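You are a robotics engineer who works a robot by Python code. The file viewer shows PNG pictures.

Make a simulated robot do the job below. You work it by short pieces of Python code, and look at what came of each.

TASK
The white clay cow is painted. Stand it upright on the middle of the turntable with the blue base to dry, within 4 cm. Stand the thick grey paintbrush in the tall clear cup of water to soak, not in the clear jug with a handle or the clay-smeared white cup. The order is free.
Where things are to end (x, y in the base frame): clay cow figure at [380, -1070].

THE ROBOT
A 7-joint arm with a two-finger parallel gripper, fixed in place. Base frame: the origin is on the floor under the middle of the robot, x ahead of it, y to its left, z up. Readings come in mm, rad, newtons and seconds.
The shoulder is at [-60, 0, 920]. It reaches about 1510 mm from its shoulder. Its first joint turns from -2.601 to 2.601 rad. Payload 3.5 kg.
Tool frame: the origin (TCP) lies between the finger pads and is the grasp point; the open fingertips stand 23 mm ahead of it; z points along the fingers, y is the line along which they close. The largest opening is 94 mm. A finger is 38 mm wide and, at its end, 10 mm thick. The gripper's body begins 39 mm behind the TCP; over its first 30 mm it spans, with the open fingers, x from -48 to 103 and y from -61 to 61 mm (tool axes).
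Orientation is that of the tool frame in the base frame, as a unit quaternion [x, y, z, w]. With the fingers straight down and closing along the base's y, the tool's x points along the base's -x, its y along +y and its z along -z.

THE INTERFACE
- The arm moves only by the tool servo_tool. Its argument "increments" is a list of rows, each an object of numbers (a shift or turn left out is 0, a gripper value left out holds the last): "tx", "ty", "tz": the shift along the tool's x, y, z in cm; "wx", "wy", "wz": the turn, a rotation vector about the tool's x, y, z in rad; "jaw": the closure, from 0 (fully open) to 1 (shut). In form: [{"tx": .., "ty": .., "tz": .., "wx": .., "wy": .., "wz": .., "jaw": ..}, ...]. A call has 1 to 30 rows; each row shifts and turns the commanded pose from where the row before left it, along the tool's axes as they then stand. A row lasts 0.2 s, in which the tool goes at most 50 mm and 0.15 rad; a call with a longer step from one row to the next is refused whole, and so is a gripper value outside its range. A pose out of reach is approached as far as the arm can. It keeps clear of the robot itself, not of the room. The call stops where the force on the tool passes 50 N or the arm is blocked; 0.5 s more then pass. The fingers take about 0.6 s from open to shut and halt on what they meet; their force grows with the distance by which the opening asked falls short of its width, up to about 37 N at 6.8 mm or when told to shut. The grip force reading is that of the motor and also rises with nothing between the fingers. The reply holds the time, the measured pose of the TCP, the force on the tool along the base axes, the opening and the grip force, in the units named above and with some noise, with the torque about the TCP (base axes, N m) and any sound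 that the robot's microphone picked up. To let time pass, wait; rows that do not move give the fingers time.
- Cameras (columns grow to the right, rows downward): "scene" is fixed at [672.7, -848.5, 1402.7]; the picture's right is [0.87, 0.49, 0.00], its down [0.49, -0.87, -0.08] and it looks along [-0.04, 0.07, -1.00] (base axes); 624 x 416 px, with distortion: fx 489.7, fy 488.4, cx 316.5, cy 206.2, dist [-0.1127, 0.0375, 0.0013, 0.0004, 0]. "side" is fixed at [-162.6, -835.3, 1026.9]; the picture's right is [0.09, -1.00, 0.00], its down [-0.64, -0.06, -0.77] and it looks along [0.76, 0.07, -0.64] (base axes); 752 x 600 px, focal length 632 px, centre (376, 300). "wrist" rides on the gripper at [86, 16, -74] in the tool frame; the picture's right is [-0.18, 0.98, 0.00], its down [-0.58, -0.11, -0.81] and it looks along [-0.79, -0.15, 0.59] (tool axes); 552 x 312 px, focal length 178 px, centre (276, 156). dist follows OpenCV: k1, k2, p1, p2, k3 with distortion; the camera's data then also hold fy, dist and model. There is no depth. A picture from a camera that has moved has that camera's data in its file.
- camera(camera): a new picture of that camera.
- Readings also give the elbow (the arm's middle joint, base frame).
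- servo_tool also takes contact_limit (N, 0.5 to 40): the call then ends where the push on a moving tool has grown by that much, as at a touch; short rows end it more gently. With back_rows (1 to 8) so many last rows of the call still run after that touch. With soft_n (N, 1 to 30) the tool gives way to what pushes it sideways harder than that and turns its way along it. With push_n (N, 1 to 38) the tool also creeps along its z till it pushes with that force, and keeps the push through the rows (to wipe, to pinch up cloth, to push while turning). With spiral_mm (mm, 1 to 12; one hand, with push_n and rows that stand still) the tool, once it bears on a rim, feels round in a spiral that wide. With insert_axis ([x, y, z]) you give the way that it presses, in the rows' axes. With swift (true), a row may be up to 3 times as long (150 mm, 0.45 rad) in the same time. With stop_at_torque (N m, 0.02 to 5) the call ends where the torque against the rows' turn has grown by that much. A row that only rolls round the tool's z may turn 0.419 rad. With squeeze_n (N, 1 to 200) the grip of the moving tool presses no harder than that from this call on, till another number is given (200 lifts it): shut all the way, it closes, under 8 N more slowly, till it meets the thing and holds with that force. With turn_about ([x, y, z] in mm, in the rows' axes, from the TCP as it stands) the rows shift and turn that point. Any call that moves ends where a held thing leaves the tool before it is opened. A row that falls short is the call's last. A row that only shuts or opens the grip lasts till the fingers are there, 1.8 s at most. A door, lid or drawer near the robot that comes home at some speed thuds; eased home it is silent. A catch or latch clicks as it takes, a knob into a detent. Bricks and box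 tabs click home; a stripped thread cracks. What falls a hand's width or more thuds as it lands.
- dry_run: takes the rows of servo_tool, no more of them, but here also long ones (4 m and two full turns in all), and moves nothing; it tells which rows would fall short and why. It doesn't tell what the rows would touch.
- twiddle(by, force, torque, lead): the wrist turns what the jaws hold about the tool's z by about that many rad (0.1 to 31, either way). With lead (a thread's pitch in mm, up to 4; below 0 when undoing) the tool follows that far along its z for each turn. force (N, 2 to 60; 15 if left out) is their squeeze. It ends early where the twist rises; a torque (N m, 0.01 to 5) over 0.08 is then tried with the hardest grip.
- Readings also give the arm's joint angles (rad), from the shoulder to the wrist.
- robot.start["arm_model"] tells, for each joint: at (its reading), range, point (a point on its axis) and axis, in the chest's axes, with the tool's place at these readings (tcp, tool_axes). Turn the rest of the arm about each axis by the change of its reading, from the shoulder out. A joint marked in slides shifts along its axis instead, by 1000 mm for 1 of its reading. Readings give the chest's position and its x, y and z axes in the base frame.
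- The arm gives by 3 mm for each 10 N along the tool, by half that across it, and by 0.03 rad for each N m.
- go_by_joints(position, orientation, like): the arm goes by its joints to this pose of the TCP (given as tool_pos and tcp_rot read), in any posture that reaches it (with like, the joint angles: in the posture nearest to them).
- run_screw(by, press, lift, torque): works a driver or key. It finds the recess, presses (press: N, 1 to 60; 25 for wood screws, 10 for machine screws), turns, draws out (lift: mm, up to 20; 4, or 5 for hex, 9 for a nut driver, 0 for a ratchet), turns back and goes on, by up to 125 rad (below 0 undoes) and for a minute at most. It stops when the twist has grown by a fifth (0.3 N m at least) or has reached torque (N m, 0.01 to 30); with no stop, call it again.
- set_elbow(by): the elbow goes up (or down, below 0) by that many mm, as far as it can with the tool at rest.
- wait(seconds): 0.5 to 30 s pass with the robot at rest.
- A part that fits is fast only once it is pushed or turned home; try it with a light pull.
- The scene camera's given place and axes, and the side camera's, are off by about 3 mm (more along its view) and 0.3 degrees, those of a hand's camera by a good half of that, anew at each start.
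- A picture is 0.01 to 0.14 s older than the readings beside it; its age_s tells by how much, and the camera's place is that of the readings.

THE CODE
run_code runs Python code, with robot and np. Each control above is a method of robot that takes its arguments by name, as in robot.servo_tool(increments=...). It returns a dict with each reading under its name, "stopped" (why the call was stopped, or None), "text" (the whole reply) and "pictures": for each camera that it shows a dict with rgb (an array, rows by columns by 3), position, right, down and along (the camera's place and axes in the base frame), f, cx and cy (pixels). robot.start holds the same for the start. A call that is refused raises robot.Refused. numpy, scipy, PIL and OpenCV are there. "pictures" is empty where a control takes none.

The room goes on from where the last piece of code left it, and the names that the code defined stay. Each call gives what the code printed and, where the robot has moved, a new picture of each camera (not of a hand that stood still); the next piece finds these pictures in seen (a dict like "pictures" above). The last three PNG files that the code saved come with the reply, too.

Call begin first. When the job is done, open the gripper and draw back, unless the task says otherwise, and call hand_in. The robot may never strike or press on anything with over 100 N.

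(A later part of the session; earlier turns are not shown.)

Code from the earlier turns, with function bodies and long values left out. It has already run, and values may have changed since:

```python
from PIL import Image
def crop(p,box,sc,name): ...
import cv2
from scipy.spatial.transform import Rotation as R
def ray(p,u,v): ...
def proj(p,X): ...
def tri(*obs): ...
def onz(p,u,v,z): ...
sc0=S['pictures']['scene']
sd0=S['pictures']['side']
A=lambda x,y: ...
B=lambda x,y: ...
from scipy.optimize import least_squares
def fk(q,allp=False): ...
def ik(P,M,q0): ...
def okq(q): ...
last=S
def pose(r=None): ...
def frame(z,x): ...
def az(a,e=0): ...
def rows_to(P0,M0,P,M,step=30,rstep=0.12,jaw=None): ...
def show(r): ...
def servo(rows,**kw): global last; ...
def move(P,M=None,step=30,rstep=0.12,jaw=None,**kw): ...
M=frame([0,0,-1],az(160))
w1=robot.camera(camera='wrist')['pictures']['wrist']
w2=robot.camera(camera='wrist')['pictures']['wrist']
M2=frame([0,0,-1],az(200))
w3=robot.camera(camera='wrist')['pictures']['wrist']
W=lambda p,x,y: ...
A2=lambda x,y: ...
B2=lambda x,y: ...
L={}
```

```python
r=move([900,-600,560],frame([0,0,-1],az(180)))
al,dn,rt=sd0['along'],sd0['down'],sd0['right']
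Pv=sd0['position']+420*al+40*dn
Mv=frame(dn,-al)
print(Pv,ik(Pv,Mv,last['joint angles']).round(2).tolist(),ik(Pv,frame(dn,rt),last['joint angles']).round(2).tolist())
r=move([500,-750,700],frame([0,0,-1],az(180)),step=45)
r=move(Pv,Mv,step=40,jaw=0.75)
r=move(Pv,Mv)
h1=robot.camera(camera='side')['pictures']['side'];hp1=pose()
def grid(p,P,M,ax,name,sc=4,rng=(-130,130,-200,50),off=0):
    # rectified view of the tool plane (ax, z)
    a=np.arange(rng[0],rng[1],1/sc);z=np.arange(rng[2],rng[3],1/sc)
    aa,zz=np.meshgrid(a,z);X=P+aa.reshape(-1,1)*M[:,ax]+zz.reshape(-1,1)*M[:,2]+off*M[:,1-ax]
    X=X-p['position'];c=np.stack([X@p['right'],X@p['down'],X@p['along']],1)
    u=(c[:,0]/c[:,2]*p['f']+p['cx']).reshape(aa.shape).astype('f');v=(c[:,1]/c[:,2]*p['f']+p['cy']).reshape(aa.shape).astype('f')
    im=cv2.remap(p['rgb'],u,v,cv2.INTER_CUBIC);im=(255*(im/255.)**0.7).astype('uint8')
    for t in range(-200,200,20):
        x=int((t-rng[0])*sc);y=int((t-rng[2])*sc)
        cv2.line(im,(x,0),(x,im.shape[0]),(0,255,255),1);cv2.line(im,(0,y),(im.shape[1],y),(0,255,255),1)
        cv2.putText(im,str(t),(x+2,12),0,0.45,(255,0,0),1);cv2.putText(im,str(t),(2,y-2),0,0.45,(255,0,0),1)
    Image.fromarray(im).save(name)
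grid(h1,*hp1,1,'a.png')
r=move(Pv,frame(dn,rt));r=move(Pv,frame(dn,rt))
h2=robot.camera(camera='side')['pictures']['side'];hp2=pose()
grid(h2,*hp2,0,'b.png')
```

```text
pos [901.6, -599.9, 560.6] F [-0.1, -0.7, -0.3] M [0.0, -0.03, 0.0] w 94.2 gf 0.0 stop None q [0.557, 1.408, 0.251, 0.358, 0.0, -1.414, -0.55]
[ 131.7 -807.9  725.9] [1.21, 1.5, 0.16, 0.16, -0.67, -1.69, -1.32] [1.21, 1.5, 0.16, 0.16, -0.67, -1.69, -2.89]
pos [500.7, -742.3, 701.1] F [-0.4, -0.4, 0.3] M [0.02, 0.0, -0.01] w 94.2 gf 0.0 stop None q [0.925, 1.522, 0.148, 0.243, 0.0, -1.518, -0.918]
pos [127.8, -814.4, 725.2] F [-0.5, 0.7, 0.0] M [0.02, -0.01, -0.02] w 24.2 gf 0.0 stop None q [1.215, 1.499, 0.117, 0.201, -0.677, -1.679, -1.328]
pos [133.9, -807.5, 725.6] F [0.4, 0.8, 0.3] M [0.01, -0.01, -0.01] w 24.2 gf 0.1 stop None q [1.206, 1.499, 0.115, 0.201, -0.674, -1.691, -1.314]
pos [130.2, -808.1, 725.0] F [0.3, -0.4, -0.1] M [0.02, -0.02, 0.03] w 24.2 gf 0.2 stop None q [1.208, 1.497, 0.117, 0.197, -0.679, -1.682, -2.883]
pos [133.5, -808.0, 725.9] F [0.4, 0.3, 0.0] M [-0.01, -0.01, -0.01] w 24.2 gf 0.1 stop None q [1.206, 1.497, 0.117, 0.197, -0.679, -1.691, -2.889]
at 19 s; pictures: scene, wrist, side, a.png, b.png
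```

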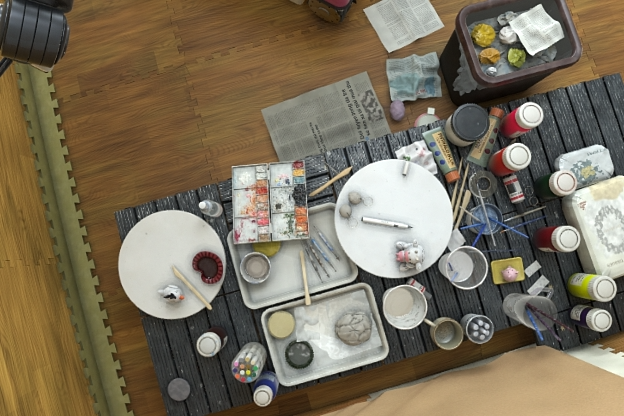

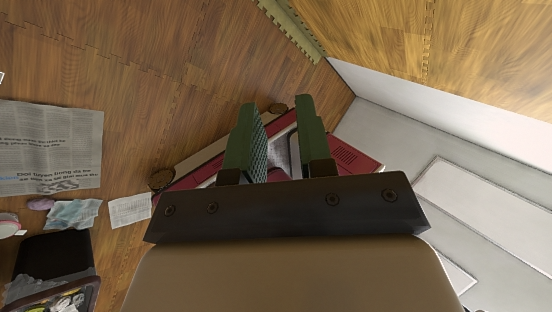

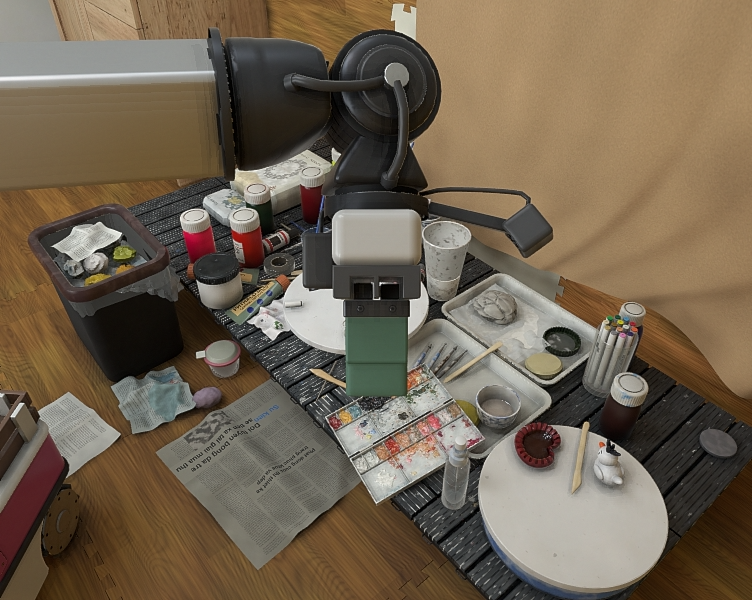

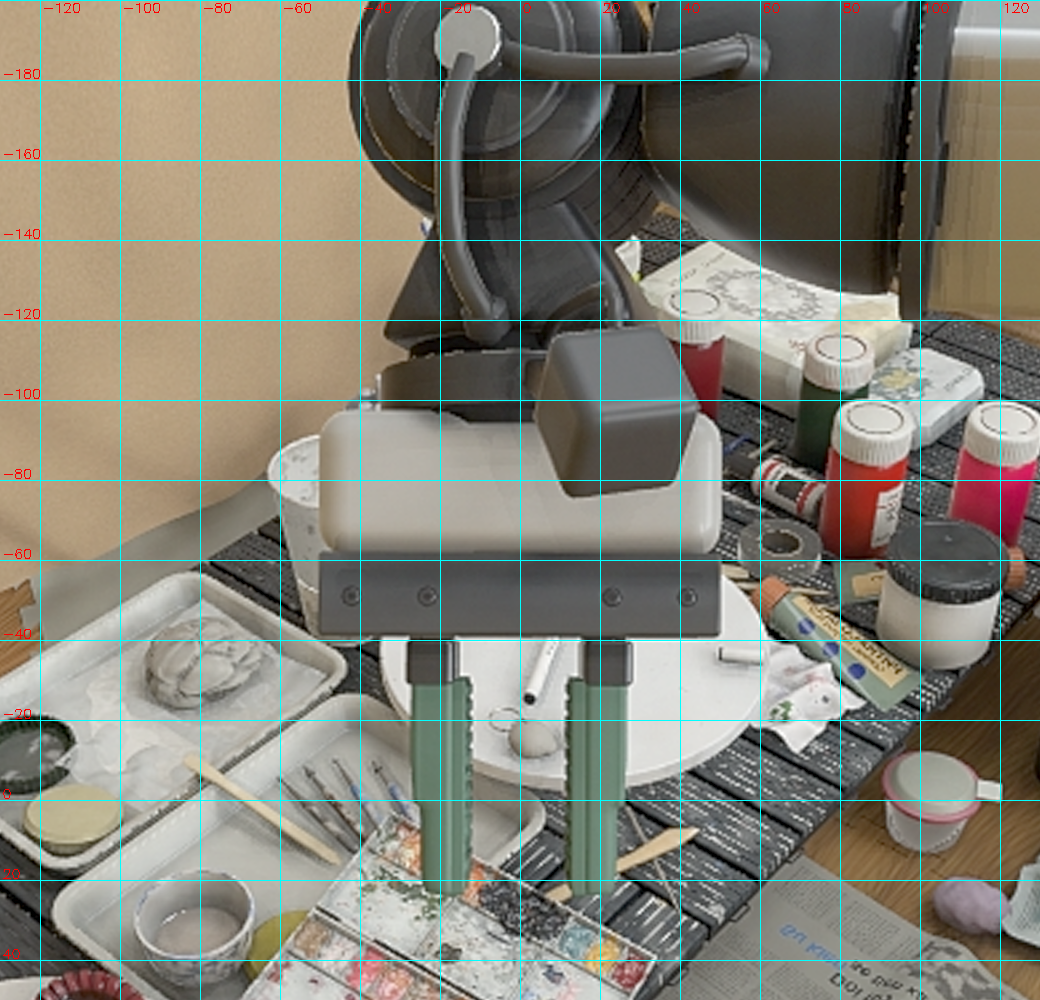

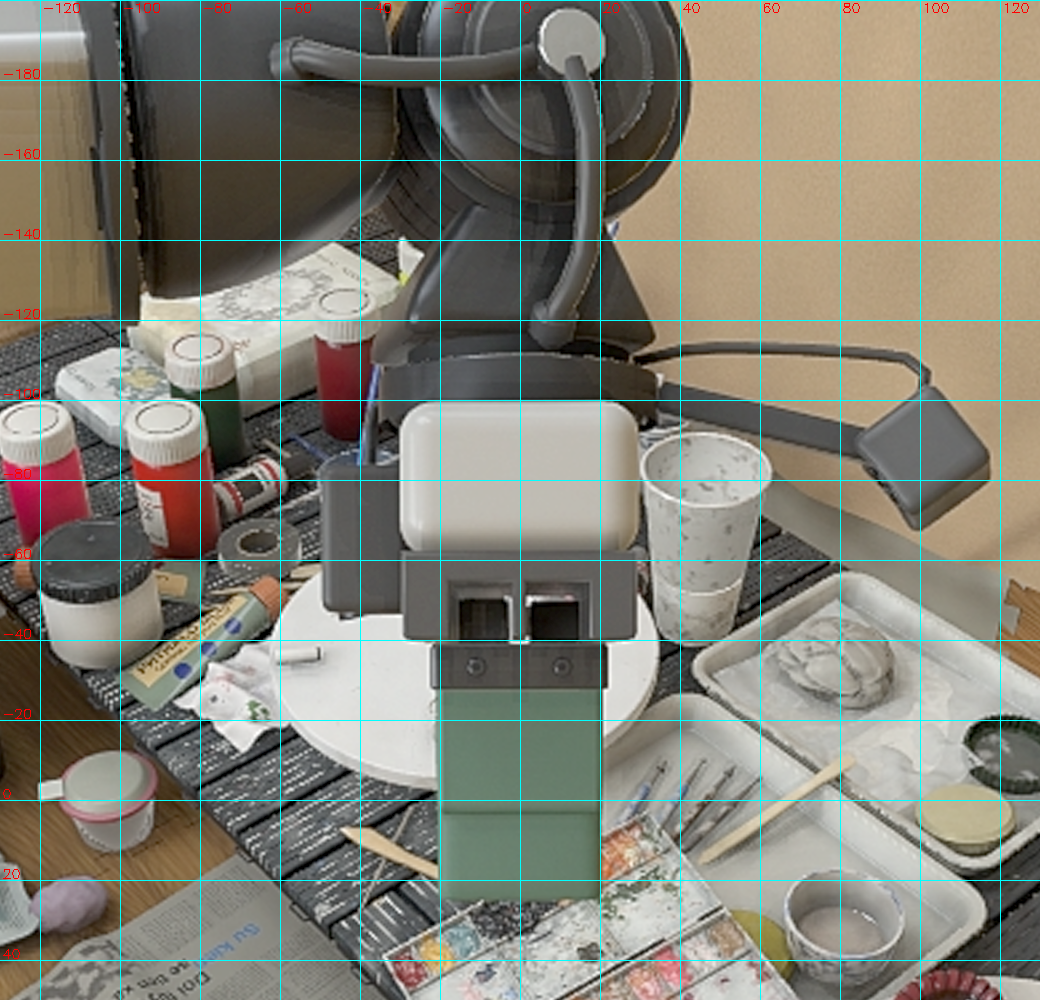

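```python
def move(P,M=None,step=30,rstep=0.12,jaw=None,settle=3,**kw):
    P0,M0=pose();M=M0 if M is None else M
    return servo(rows_to(P0,M0,np.array(P,float),M,step,rstep,jaw)+[dict(tx=0.)]*settle,**kw)
def wr(name=None,box=(100,0,450,200),sc=3.5):
    p=robot.camera(camera='wrist')['pictures']['wrist']
    if name: crop(p,box,sc,name)
    return p
r=move([250,-808,700],Mv,jaw=0)
r=move([420,-1030,420],frame([0,0,-1],az(180)),step=35)
t1=wr('c.png',(0,0,552,200),2.2)
r=move([850,-790,420],frame([0,0,-1],az(216)),step=40)
r=move([850,-788,335])
c1=wr('a.png')
r=move([862,-730,345],frame([0,0,-1],az(126)))
c2=wr('b.png')
```

```text
pos [250.0, -809.5, 701.7] F [0.1, 0.8, -0.5] M [0.06, 0.03, -0.01] w 94.1 gf 0.0 stop None q [1.086, 1.477, 0.145, 0.222, -0.644, -1.745, -1.201]
pos [417.6, -1028.9, 416.4] F [0.3, -0.5, 0.4] M [0.02, -0.02, 0.03] w 94.1 gf 0.0 stop None q [1.136, 1.288, 0.286, 0.356, 0.003, -1.29, -1.14]
pos [853.5, -790.3, 421.4] F [-0.5, -1.1, 0.0] M [-0.04, -0.04, 0.02] w 94.1 gf 0.1 stop None q [0.712, 1.309, 0.325, 0.386, -0.005, -1.312, -1.337]
pos [849.2, -787.7, 335.7] F [0.3, 0.0, -0.5] M [-0.02, 0.01, -0.03] w 94.1 gf 0.1 stop None q [0.712, 1.243, 0.337, 0.396, -0.005, -1.246, -1.337]
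pos [863.0, -732.8, 344.8] F [-0.2, -0.5, 0.3] M [0.0, 0.03, 0.01] w 94.1 gf 0.1 stop None q [0.67, 1.243, 0.325, 0.38, -0.002, -1.239, 0.269]
at 34 s; pictures: scene, wrist, side, c.png, a.png, b.png
```

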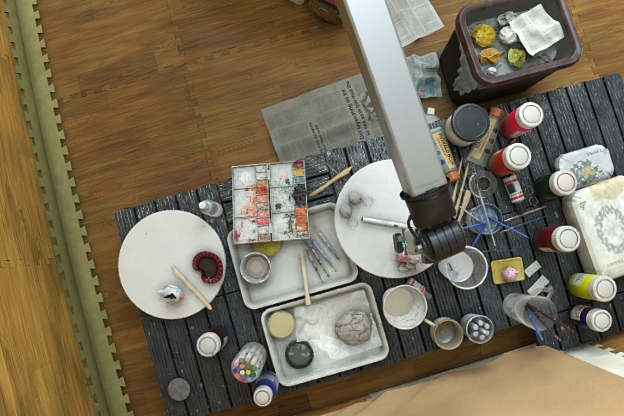

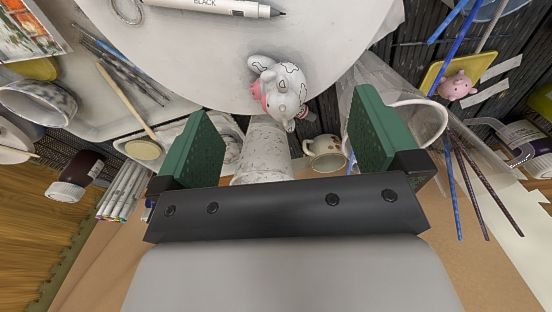

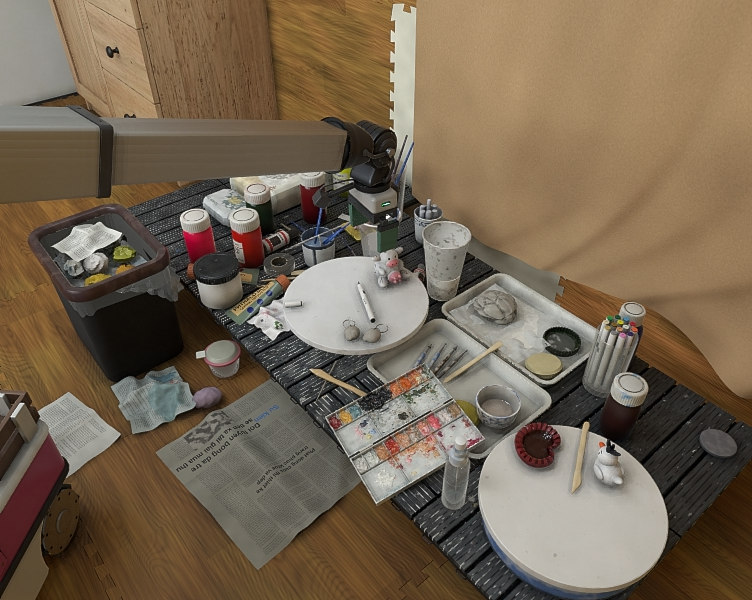

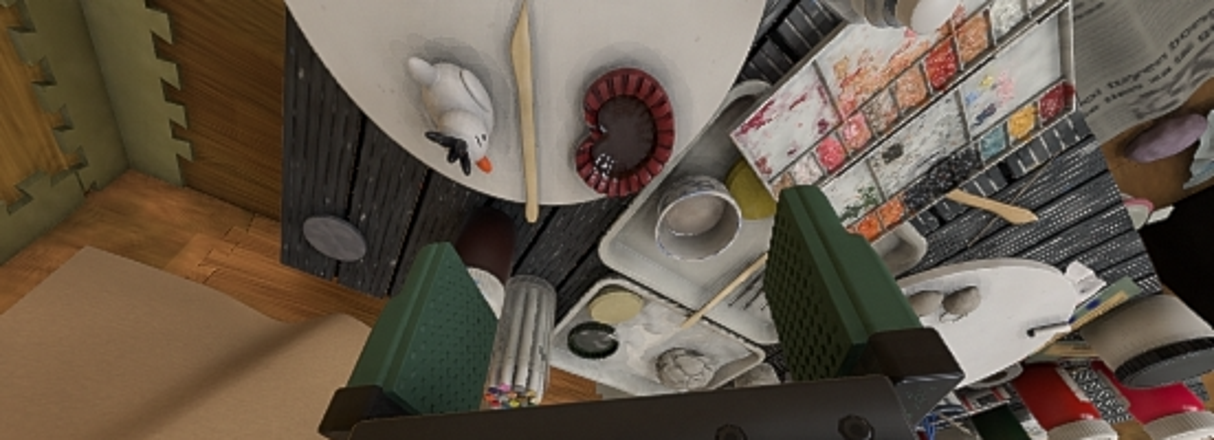

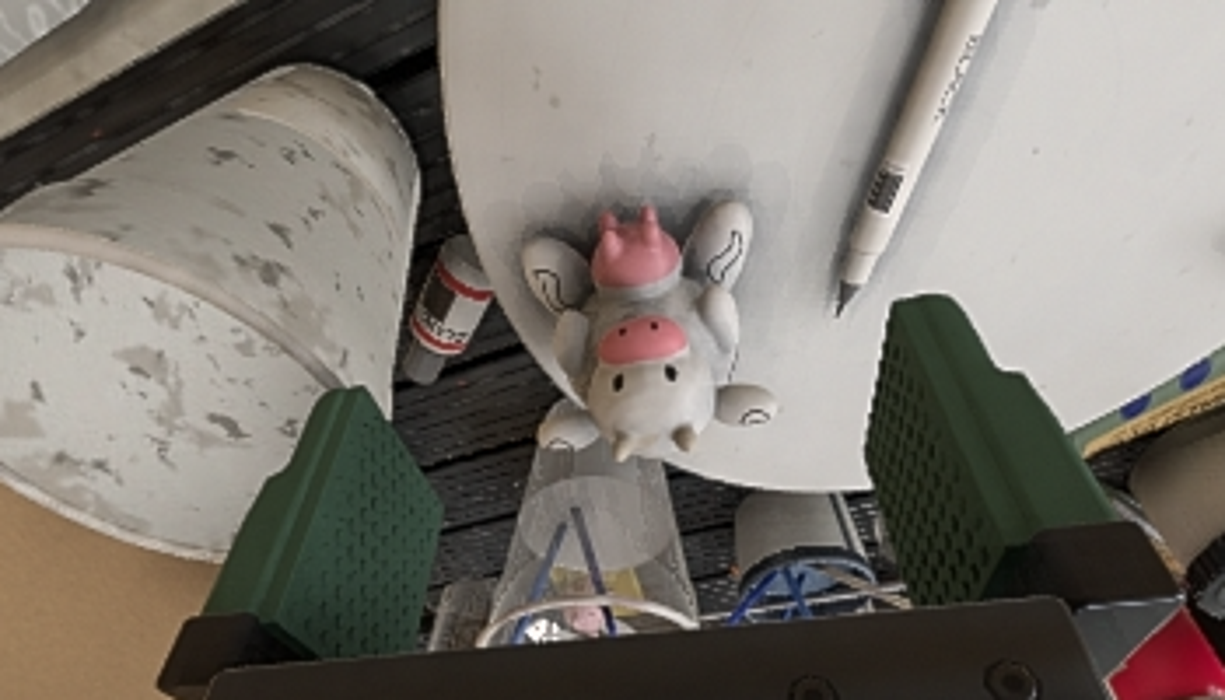

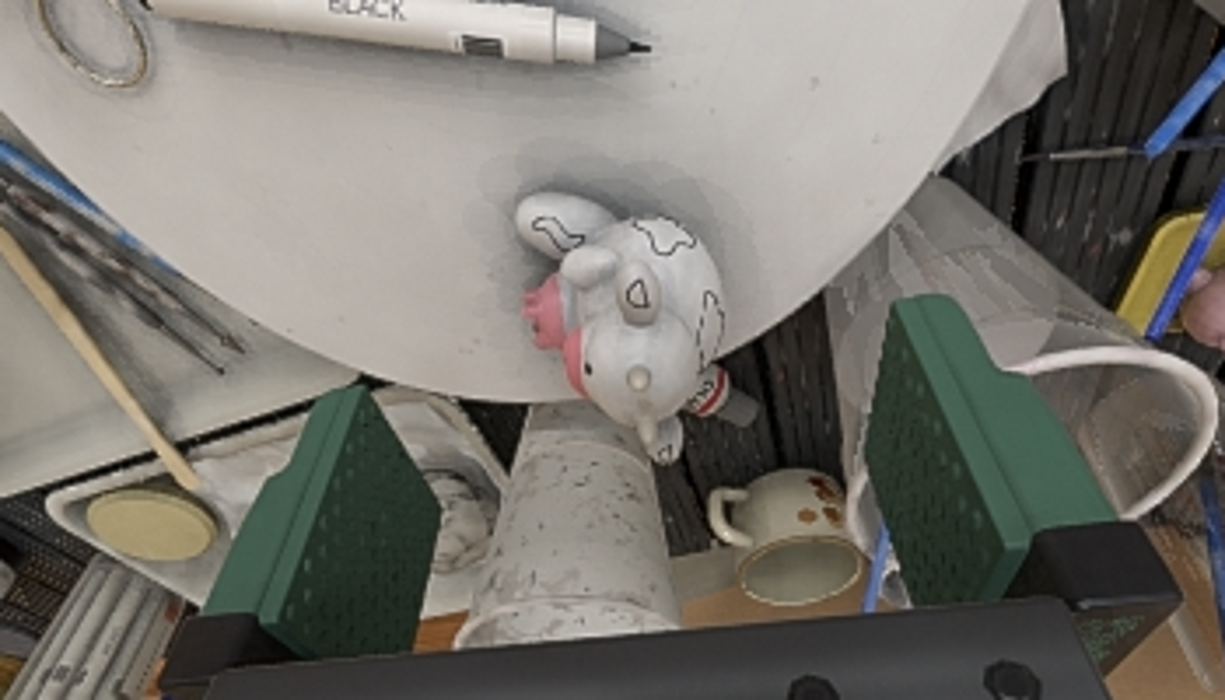

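```python
C={}
for n,o in [('earR tip',[W(c1,778,405),W(c2,638,305)]),('earR c',[W(c1,747,405),W(c2,638,293)]),('earL c',[W(c1,568,427),W(c2,665,440)]),
 ('hornR',[W(c1,686,443),W(c2,639,381)]),('hornL',[W(c1,621,458),W(c2,648,443)]),('eyeR',[W(c1,671,372),W(c2,589,369)]),
 ('head',[W(c1,651,392),W(c2,636,367)]),('body',[W(c1,655,325),W(c2,645,295)]),('footR',[W(c1,720,243),W(c2,563,224)]),('armR',[W(c1,718,305),W(c2,580,266)]),
 ('udder',[W(c1,634,255),W(c2,556,312)]),('pen tip',[W(c1,838,317),W(c2,652,49)])]:
    X,e=tri(*o);C[n]=X;print(n,X,e)
print('head r',np.linalg.norm(C['head']-c1['position'])*62/3.5/177.6*0.93, 'body r',np.linalg.norm(C['body']-c2['position'])*77/3.5/177.6*0.85)
def fitcircle(obs,x0):
    rs=[ray(*o) for o in obs]
    def f(x): return [np.linalg.norm((o+r*(x[2]-o[2])/r[2])[:2]-x[:2])-x[3] for o,r in rs]
    s=least_squares(f,x0);return s.x,np.abs(s.fun).max()
Cc=lambda x,y:(sd0,440+x/3.5-.5,300+y/3.5-.5)
T=lambda x,y:(t1,x/2.2-.5,y/2.2-.5)
print('blue tt',fitcircle([Cc(137,650),Cc(205,505),Cc(440,440),Cc(690,590),Cc(798,780),Cc(740,935),Cc(580,1008),Cc(360,955),Cc(205,825),(sc0,118.5,262),(sc0,170,210),(sc0,226,264),(sc0,172,319),T(285,3),T(380,140),T(500,201),T(700,120),T(766,3)],[380,-1070,200,130]))
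print('mid tt',fitcircle([B(105,820),B(420,615),B(758,800),B(420,1040),B(220,667),A(66,440),A(330,175),A(598,440),A(330,710),W(c1,438,30),W(c1,480,260),W(c1,800,491),W(c2,480,402),W(c2,830,288),W(c2,1020,10),W(c2,200,310)],[800,-700,208,140]))
```

```text
earR tip [ 863.1 -734.   272.6] [6.9, 6.9]
earR c [ 868.  -737.1  264.2] [3.1, 3.1]
earL c [ 901.3 -782.1  262.4] [3.3, 3.3]
hornR [ 877.1 -753.4  278.3] [2.1, 2.1]
hornL [ 888.  -769.5  282.1] [2.7, 2.7]
eyeR [ 865.9 -764.5  265.8] [2.8, 2.8]
head [ 880.6 -763.   257.8] [3.1, 3.1]
body [ 882.3 -759.9  220.2] [4.3, 4.3]
footR [ 849.5 -753.1  214.1] [3.3, 3.3]
armR [ 856.4 -751.6  237.2] [2.7, 2.7]
udder [ 858.6 -778.3  223.8] [1.8, 1.8]
pen tip [ 854.3 -700.4  213.4] [3.2, 3.2]
head r 18.40860083442475 body r 24.352407090964114
blue tt (array([  386.6, -1072. ,   204.9,   133.2]), np.float64(8.803398088059154))
mid tt (array([ 802.6, -704. ,  210.9,  145.8]), np.float64(6.047094593797425))
at 34 s; pictures: none, as the robot has not moved
```

```python
OBS={'pen tip':[A(417,483),B(442,728),W(w1,57,28),W(w2,66,274),W(c1,838,317),W(c2,652,49)],
'g_end':[A2(441,768),B2(700,362),W(w1,584,407),W(w2,540,532),W(w3,516,396)],
'g_ferr':[A2(298,265),B2(215,573),W(w2,617,252),W(w3,878,177)],
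'g_tip':[(w2,230+396/8-.5,40+146/8-.5),(w3,230+1070/8-.5,20+182/8-.5)],
'tan':[A2(163,455),B2(508,443),W(w1,372,160),W(w3,649,118)],
'b1':[A2(165,629),W(w1,335,317),W(w3,449,203),W(c2,1150,152)],
'b2':[W(w3,364,341),W(c2,1152,338)],
'b3':[A2(708,699),B2(549,98),W(w1,716,522),W(w3,604,568)],
'c1':[A2(70,903),B(552,457),W(w1,172,481),W(w3,22,216)],
'c2':[A2(93,1050),B(624,410),W(w1,152,577),(w3,30+150/5-.5,455/5-.5)],
'hornR':[A(433,594),B(561,586),W(c1,686,443),W(c2,639,381)],
'hornL':[W(c1,621,458),W(c2,648,443),B(595,570)],
'eyeR':[W(c1,671,372),W(c2,589,369),B(580,624)],
'earR':[A(429,550),B(522,624),W(c1,750,405),W(c2,638,293)],
'earL':[A(443,660),B(627,584),W(c1,566,427),W(c2,665,440)],
'head':[W(c1,651,392),W(c2,636,367)],
'body':[W(c1,655,325),W(c2,645,295)],
'udder':[W(c1,634,255),W(c2,556,312),B(607,708)],
'wtip':[Cc(463,680),(sc0,172.5,266)],
'wend':[Cc(513,428),(sc0,211,308.5),T(532,221)],
'beak':[Cc(560,500),T(490,171)],
}
def adj(p,d):
    Mc=np.stack([p['right'],p['down'],p['along']],1);q=dict(p)
    q['position']=p['position']+Mc@d[:3];M2=Mc@R.from_rotvec(d[3:]).as_matrix()
    q['right'],q['down'],q['along']=M2.T;return q
def bundle(OBS):
    pics=[]
    for o in OBS.values():
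        for p,_,_ in o:
            if not any(p is q for q in pics): pics.append(p)
    idx=lambda p:[i for i,q in enumerate(pics) if q is p][0]
    isw=[p['f']<200 for p in pics];names=list(OBS);n=len(pics)
    X0=np.concatenate([tri(*OBS[k])[0] for k in names])
    def cams(x): return [adj(p,x[6+6*i:12+6*i]+(x[:6] if isw[i] else 0)) for i,p in enumerate(pics)]
    def f(x):
        cs=cams(x);res=[x[:3]/2,x[3:6]/0.004]
        for i in range(n):
            d=x[6+6*i:12+6*i];res+=[d[:3]/(0.8 if isw[i] else 3),d[3:]/(0.003 if isw[i] else 0.005)]
        for j,k in enumerate(names):
            X=x[6+6*n+3*j:9+6*n+3*j]
            for p,u,v in OBS[k]: res.append((proj(cs[idx(p)],X)[0]-[u,v])/0.7)
        return np.concatenate(res)
    s=least_squares(f,np.r_[np.zeros(6+6*n),X0],loss='soft_l1',x_scale='jac');x=s.x;cs=cams(x)
    out={k:x[6+6*n+3*j:9+6*n+3*j] for j,k in enumerate(names)}
    print('wrist',x[:3],x[3:6]*1000)
    for i in range(n): print(pics[i]['f'],x[6+6*i:9+6*i],x[9+6*i:12+6*i]*1000)
    for k in names: print(k,out[k],[round(float(np.linalg.norm(proj(cs[idx(p)],out[k])[0]-[u,v])),1) for p,u,v in OBS[k]])
    return out,x[:6],{id(p):c for p,c in zip(pics,cs)}
PT,dW,CAM=bundle(OBS)
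fix=lambda o:(CAM[id(o[0])],o[1],o[2])
print('blue tt',fitcircle([fix(o) for o in [Cc(137,650),Cc(205,505),Cc(440,440),Cc(690,590),Cc(798,780),Cc(740,935),Cc(580,1008),Cc(360,955),Cc(205,825),T(285,3),T(380,140),T(500,201),T(700,120),T(766,3)]],[380,-1070,200,130]))
print('mid tt',fitcircle([fix(o) for o in [B(105,820),B(420,615),B(758,800),B(420,1035),B(220,667),A(66,440),A(330,175),A(598,440),A(330,710),W(c1,438,30),W(c1,480,260),W(c1,800,491),W(c2,480,402),W(c2,830,288),W(c2,1020,10),W(c2,200,310)]],[800,-700,208,140]))
crop(sc0,(105,195,245,335),7,'a.png')
```

```text
wrist [-2.9  0.2  0.7] [-0.3 -0.1 -1.1]
489.7 [-1.6  0.1 -0.1] [-0.9 -3.3  1.1]
632.1 [ 0.4  0.7 -1.8] [-1.   1.4  3.5]
177.6 [ 0.2 -0.4  0.3] [1.4 0.9 0.5]
177.6 [ 0.2 -0.  -0.1] [ 0.2  0.7 -0.7]
177.6 [-0.7  0.7  0.2] [-1.8 -2.  -0.7]
177.6 [-0.5  0.1 -0. ] [ 0.2 -1.2 -0.6]
177.6 [-0.1 -0.4 -0.3] [ 0.7 -0.3  0.5]
177.6 [0.4 0.1 0.1] [-0.9  1.8  0.4]
pen tip [ 853.9 -703.7  213.7] [0.6, 0.7, 0.2, 0.4, 0.5, 0.2]
g_end [1053.3 -645.8  217.9] [0.5, 0.2, 0.5, 0.1, 0.1]
g_ferr [ 940.6 -531.9  219.5] [0.3, 2.3, 0.8, 0.2]
g_tip [ 930.5 -521.8  218.8] [0.3, 0.3]
tan [ 916.3 -616.1  281.2] [0.5, 0.1, 0.1, 0.2]
b1 [ 941.7 -660.3  280.6] [0.2, 0.4, 0.5, 0.1]
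b2 [ 983.4 -685.6  284.1] [0.1, 0.1]
b3 [1092.8 -599.7  279.8] [0.2, 0.1, 0.2, 0.3]
c1 [ 949.8 -747.1  301.3] [0.6, 0.2, 0.3, 0.2]
c2 [ 969.  -779.9  318.7] [0.5, 1.0, 0.5, 0.1]
hornR [ 876.5 -757.   279.4] [0.6, 0.5, 0.4, 1.0]
hornL [ 887.1 -772.7  283.1] [0.0, 0.1, 0.3]
eyeR [ 865.2 -767.5  267.1] [0.1, 0.2, 0.4]
earR [ 867.1 -739.9  265.6] [0.7, 0.5, 0.4, 0.5]
earL [ 900.7 -785.5  263.8] [0.4, 1.0, 0.7, 0.2]
head [ 879.9 -766.1  259. ] [0.3, 0.3]
body [ 881.6 -762.9  221.6] [1.1, 1.1]
udder [ 858.2 -780.9  226.1] [0.9, 1.3, 0.3]
wtip [  387.7 -1074.8   207.4] [0.0, 0.0]
wend [  522.5 -1116.7   210.9] [0.4, 0.1, 0.5]
beak [  455.2 -1118.4   246.4] [0.2, 0.2]
blue tt (array([  379.5, -1072.5,   211.3,   132.1]), np.float64(10.538781898706603))
mid tt (array([ 800. , -707.2,  212.2,  145.5]), np.float64(4.619637829656426))
at 34 s; pictures: a.png
```

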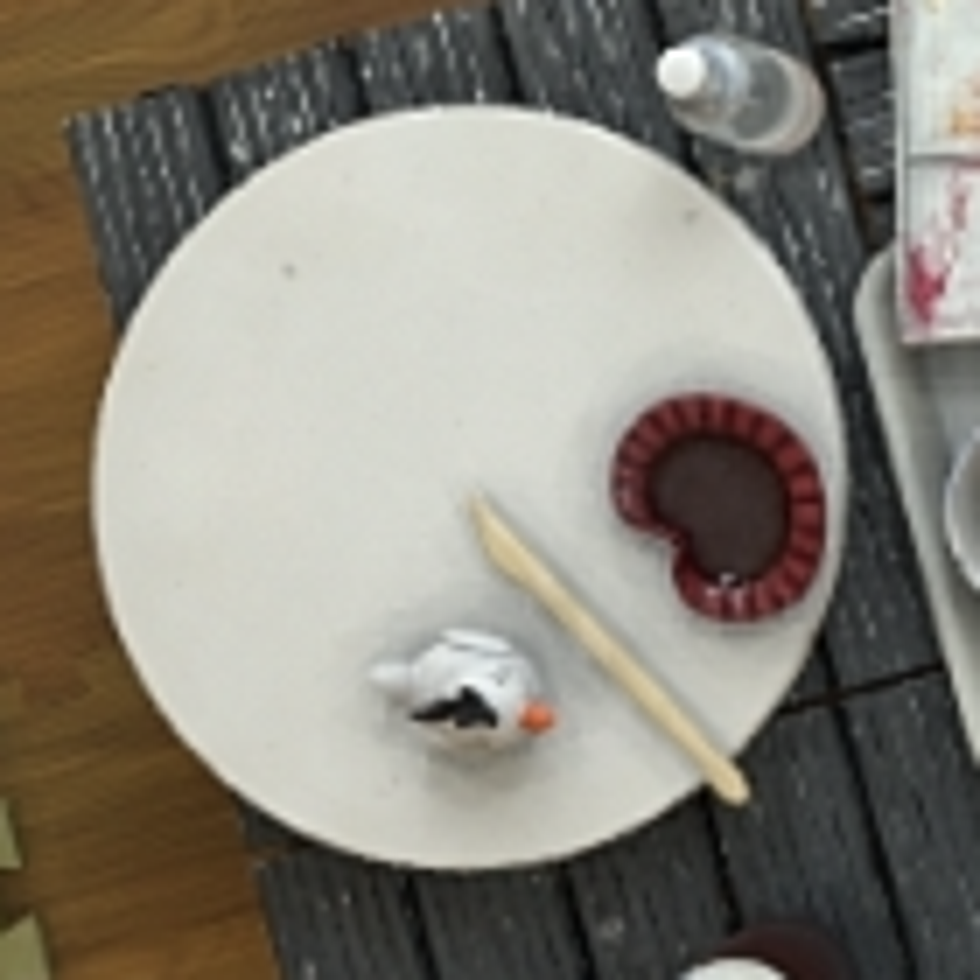

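```python
Mc=frame([0,0,-1],az(126.3))
r=move([879.5,-766,335],Mc,jaw=0.28)
r=move([879.5,-766,312],Mc,step=10)
def wrc():
    return adj(robot.camera(camera='wrist')['pictures']['wrist'],dW)
def overlay(p,pts,box,sc,name,lines=()):
    im=Image.fromarray(p['rgb']).crop(box);im=np.array(im.resize((int(im.width*sc),int(im.height*sc)),Image.BICUBIC))
    f=lambda X:tuple(np.round((proj(p,X)[0]+.5-box[:2])*sc).astype(int).tolist())
    for X in pts: cv2.circle(im,f(X),4,(0,255,0),1)
    for a,b in lines: cv2.line(im,f(a),f(b),(255,255,0),1)
    Image.fromarray(im).save(name)
def fingerlines(P,M,w):
    ls=[]
    for s in (-1,1):
        c=[P+M@np.array([x,s*w/2,z]) for x,z in [(19,-28),(19,23),(-19,23),(-19,-28)]]
        ls+=list(zip(c[:-1],c[1:]))
    return ls
p=wrc();P,M=pose()
overlay(p,[PT[k] for k in ['head','hornR','hornL','eyeR','body']],(130,20,430,200),4,'a.png',fingerlines(P,M,last['grip_width']))
```

```text
pos [877.5, -765.8, 334.6] F [0.8, 0.5, -0.6] M [0.01, 0.04, -0.02] w 68.1 gf 0.0 stop None q [0.684, 1.243, 0.342, 0.396, 0.0, -1.241, 0.255]
pos [881.9, -763.8, 314.2] F [0.1, -0.3, 0.5] M [0.01, 0.02, 0.01] w 68.1 gf 0.1 stop None q [0.682, 1.227, 0.346, 0.4, 0.0, -1.225, 0.258]
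at 37 s; pictures: scene, wrist, side, a.png
```

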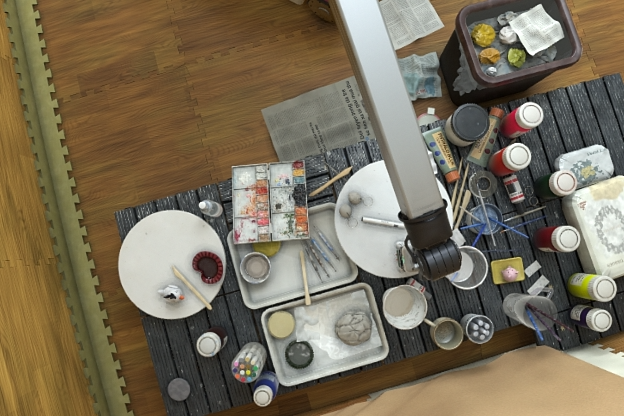

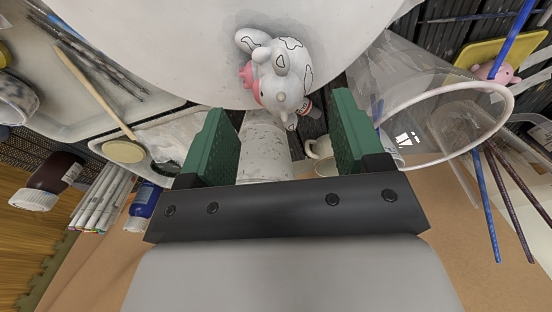

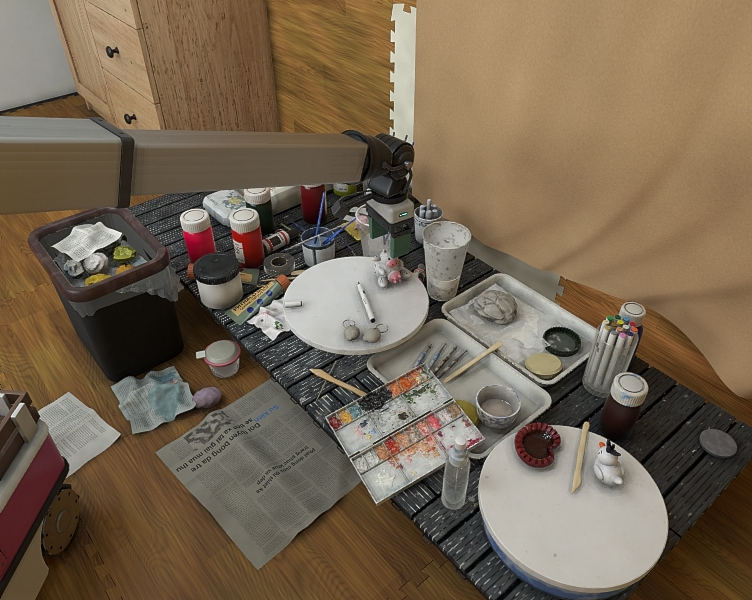

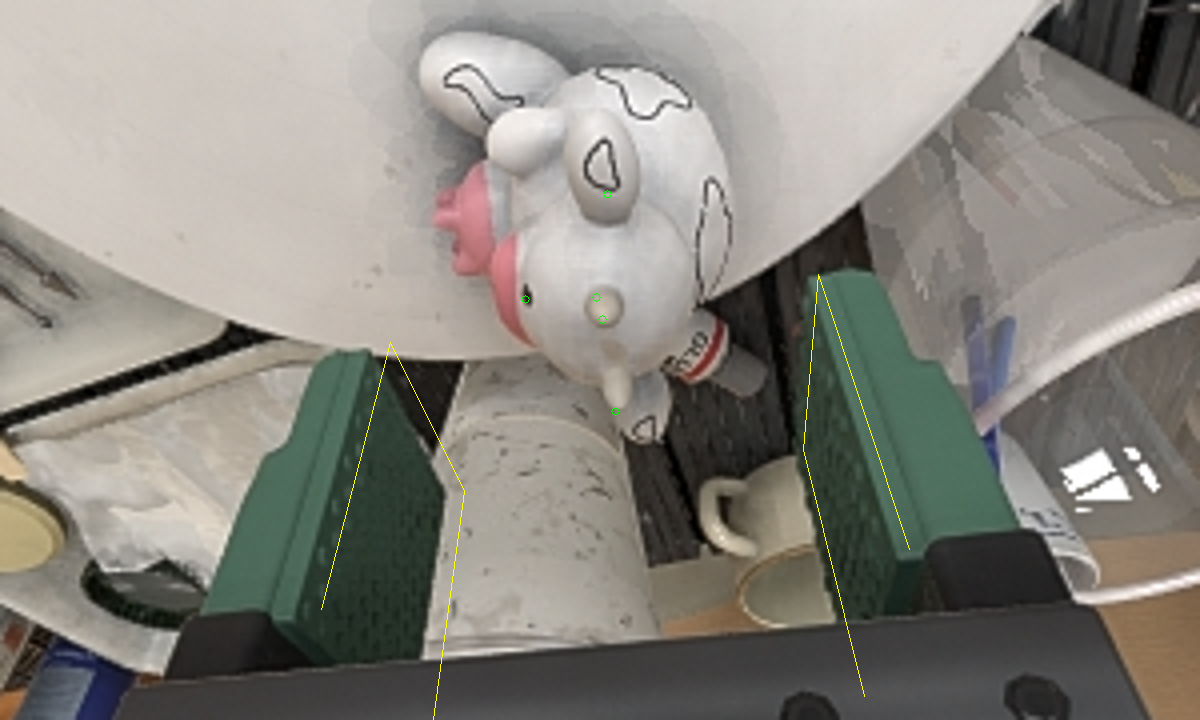

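```python
pn=robot.camera(camera='wrist');print({k:pn[k] for k in pn if k not in('pictures','text')});p=pn['pictures']['wrist']
print(M.T@(p['position']-P), (M.T@np.stack([p['right'],p['down'],p['along']],1)).round(3).tolist())
overlay(p,[PT[k] for k in ['head','hornR','hornL','eyeR','body']],(130,20,430,200),4,'a.png',fingerlines(P,M,last['grip_width']))
for i in range(4):
    r=robot.wait(seconds=0.5);print(r['tool_pos'],r['tcp_rot'],r['contact_force'])
```

```text
{'stopped': None, 'taken': ''}
[ 86.2  14.2 -73.1] [[-0.183, -0.582, -0.792], [0.983, -0.108, -0.148], [0.0, -0.806, 0.592]]
[880.6, -764.0, 312.0] [0.453, 0.891, 0.0, 0.001] [0.6, -0.8, -0.1]
[880.6, -764.0, 312.0] [0.453, 0.891, 0.0, 0.001] [-0.5, -0.6, -0.7]
[880.6, -764.0, 311.9] [0.453, 0.891, 0.0, 0.001] [0.3, -0.9, 0.4]
[880.7, -764.0, 312.0] [0.453, 0.891, 0.0, 0.001] [0.3, -0.4, 0.1]
at 40 s; pictures: scene, wrist, side, a.png
```

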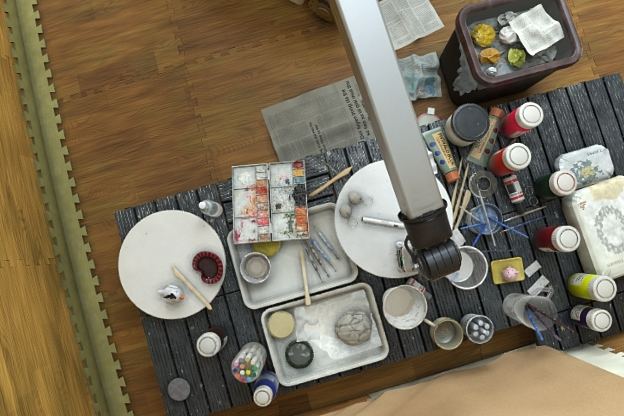

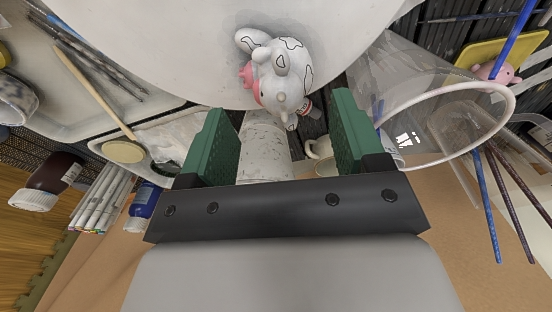

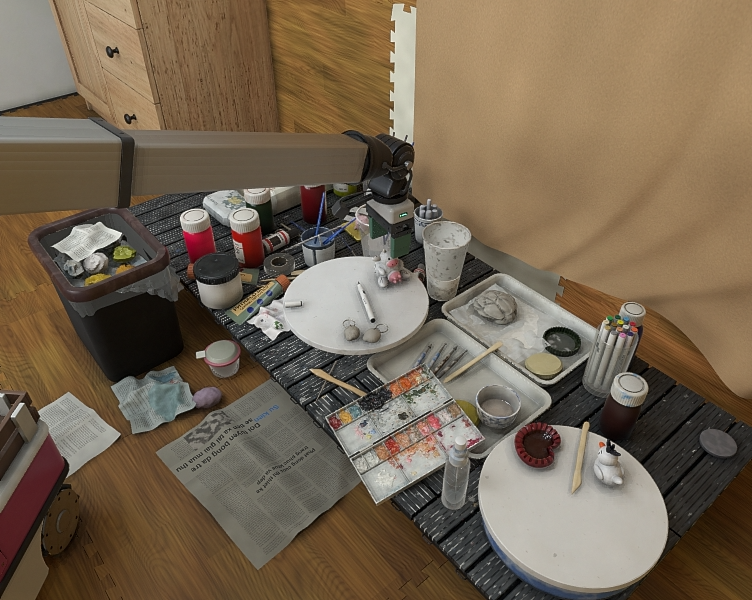

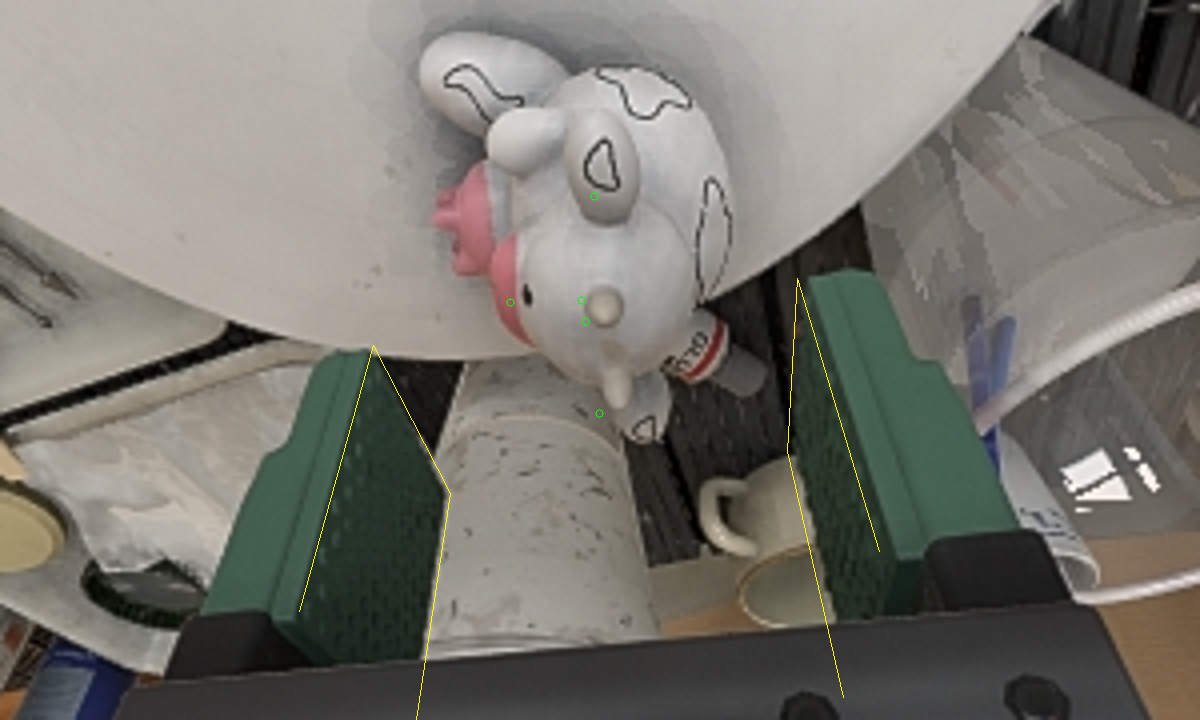

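```python
def rest(t=0.5):
    global last
    last=robot.wait(seconds=t);show(last);return last
def mv(P,M=None,**kw):
    r=move(P,M,settle=1,**kw);st=r['stopped'];rest();return st
last=r
mv([880.3,-765.8,295],Mc,step=10)
mv([880.3,-765.8,268],Mc,step=6,contact_limit=4)
p=wrc();P,M=pose()
overlay(p,[PT[k] for k in ['head','hornR','hornL','eyeR','body']],(130,20,430,200),4,'a.png',fingerlines(P,M,last['grip_width']))
crop(robot.camera(camera='side')['pictures']['side'],(330,190,460,310),7,'b.png')
```

```text
pos [879.7, -765.7, 296.0] F [-0.7, -0.6, -0.3] M [-0.01, -0.01, -0.01] w 68.1 gf 0.1 stop None q [0.682, 1.215, 0.349, 0.403, 0.0, -1.215, 0.246]
pos [879.7, -765.6, 296.5] F [0.5, 0.8, -0.3] M [-0.01, 0.0, 0.02] w 68.1 gf 0.0 stop None q [0.682, 1.216, 0.349, 0.403, 0.0, -1.215, 0.248]
pos [881.8, -766.6, 267.0] F [0.1, 0.0, 0.4] M [0.01, 0.0, 0.01] w 68.1 gf 0.0 stop None q [0.681, 1.196, 0.358, 0.408, -0.007, -1.199, 0.262]
pos [881.6, -766.6, 267.0] F [0.3, 0.2, 1.1] M [-0.03, 0.01, 0.01] w 68.1 gf 0.0 stop None q [0.681, 1.196, 0.358, 0.408, -0.007, -1.199, 0.26]
at 43 s; pictures: scene, wrist, side, a.png, b.png
```

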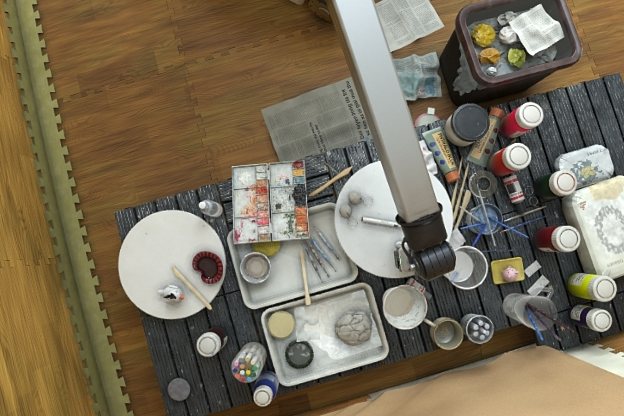

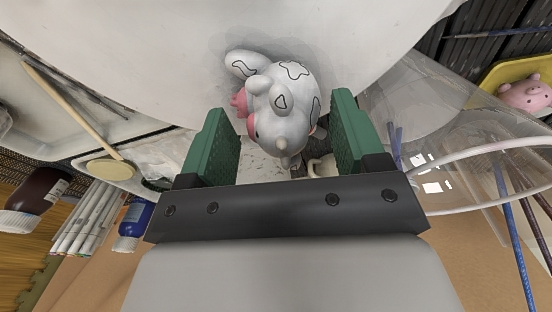

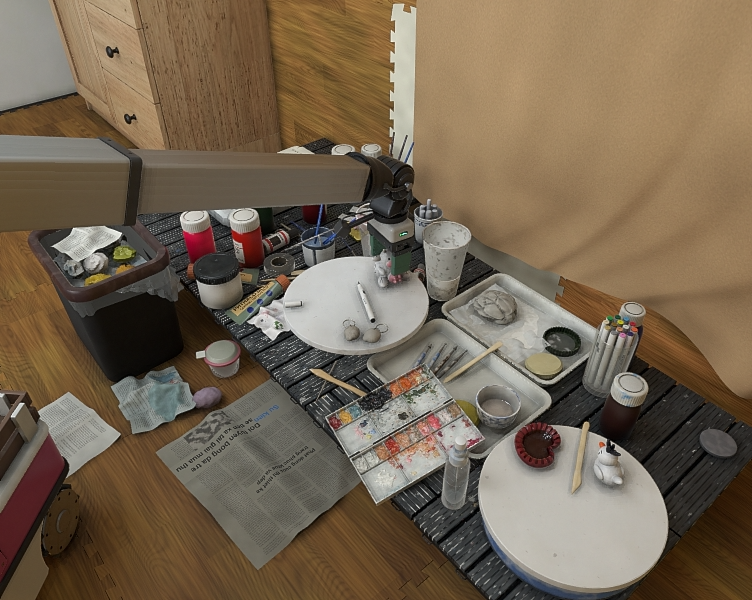

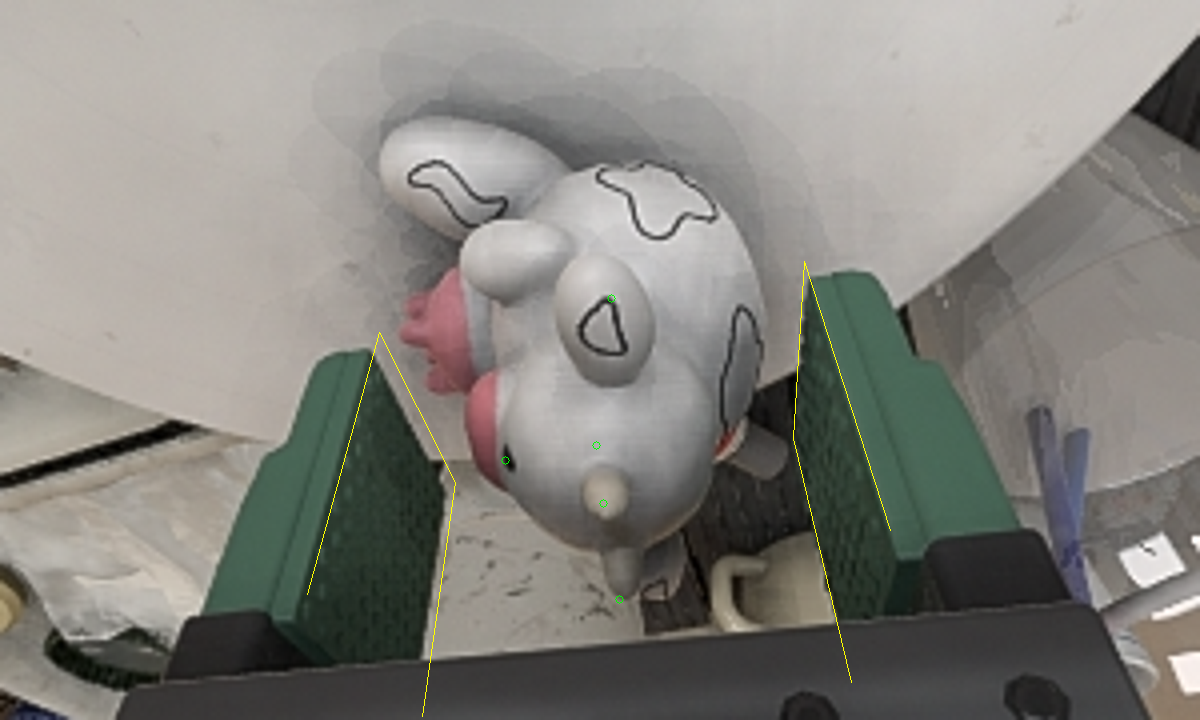

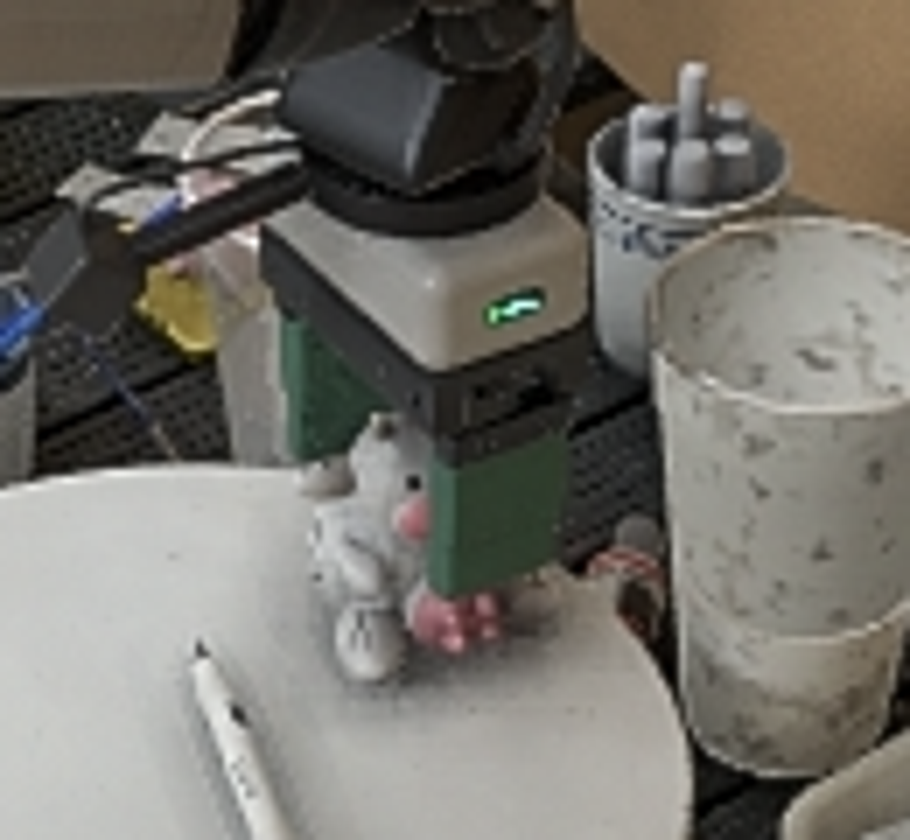

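```python
servo([dict(ty=-0.15,tx=0.1),dict(tx=0.),dict(tx=0.)])
servo([dict(jaw=0.42)],squeeze_n=8)
servo([dict(jaw=0.5),dict(jaw=0.54),dict(jaw=0.58),dict(jaw=0.62),dict(jaw=0.66),dict(jaw=1.0),dict(tx=0.),dict(tx=0.)],squeeze_n=8)
rest(1)
p=wrc();P,M=pose();Pgrab=P.copy();Mgrab=M.copy()
overlay(p,[PT[k] for k in ['head','hornR','hornL','eyeR','body']],(130,20,430,200),4,'a.png')
crop(robot.camera(camera='side')['pictures']['side'],(330,190,460,310),7,'b.png')
```

```text
pos [880.5, -767.8, 267.1] F [0.5, 0.7, 0.5] M [-0.02, 0.01, 0.04] w 68.1 gf 0.1 stop None q [0.684, 1.196, 0.358, 0.408, -0.007, -1.197, 0.258]
pos [880.0, -768.2, 267.2] F [0.0, -0.4, 0.5] M [-0.02, 0.03, 0.03] w 55.8 gf 0.0 stop None q [0.684, 1.196, 0.356, 0.407, -0.005, -1.196, 0.257]
pos [880.3, -767.7, 267.6] F [1.2, -0.6, 1.7] M [-0.01, -0.07, -0.01] w 46.3 gf 7.6 stop None q [0.684, 1.196, 0.356, 0.407, -0.002, -1.197, 0.257]
pos [880.3, -767.7, 267.6] F [-0.2, -0.3, 0.5] M [0.02, -0.06, 0.01] w 46.3 gf 7.9 stop None q [0.684, 1.196, 0.356, 0.407, -0.002, -1.197, 0.257]
at 48 s; pictures: scene, wrist, side, a.png, b.png
```

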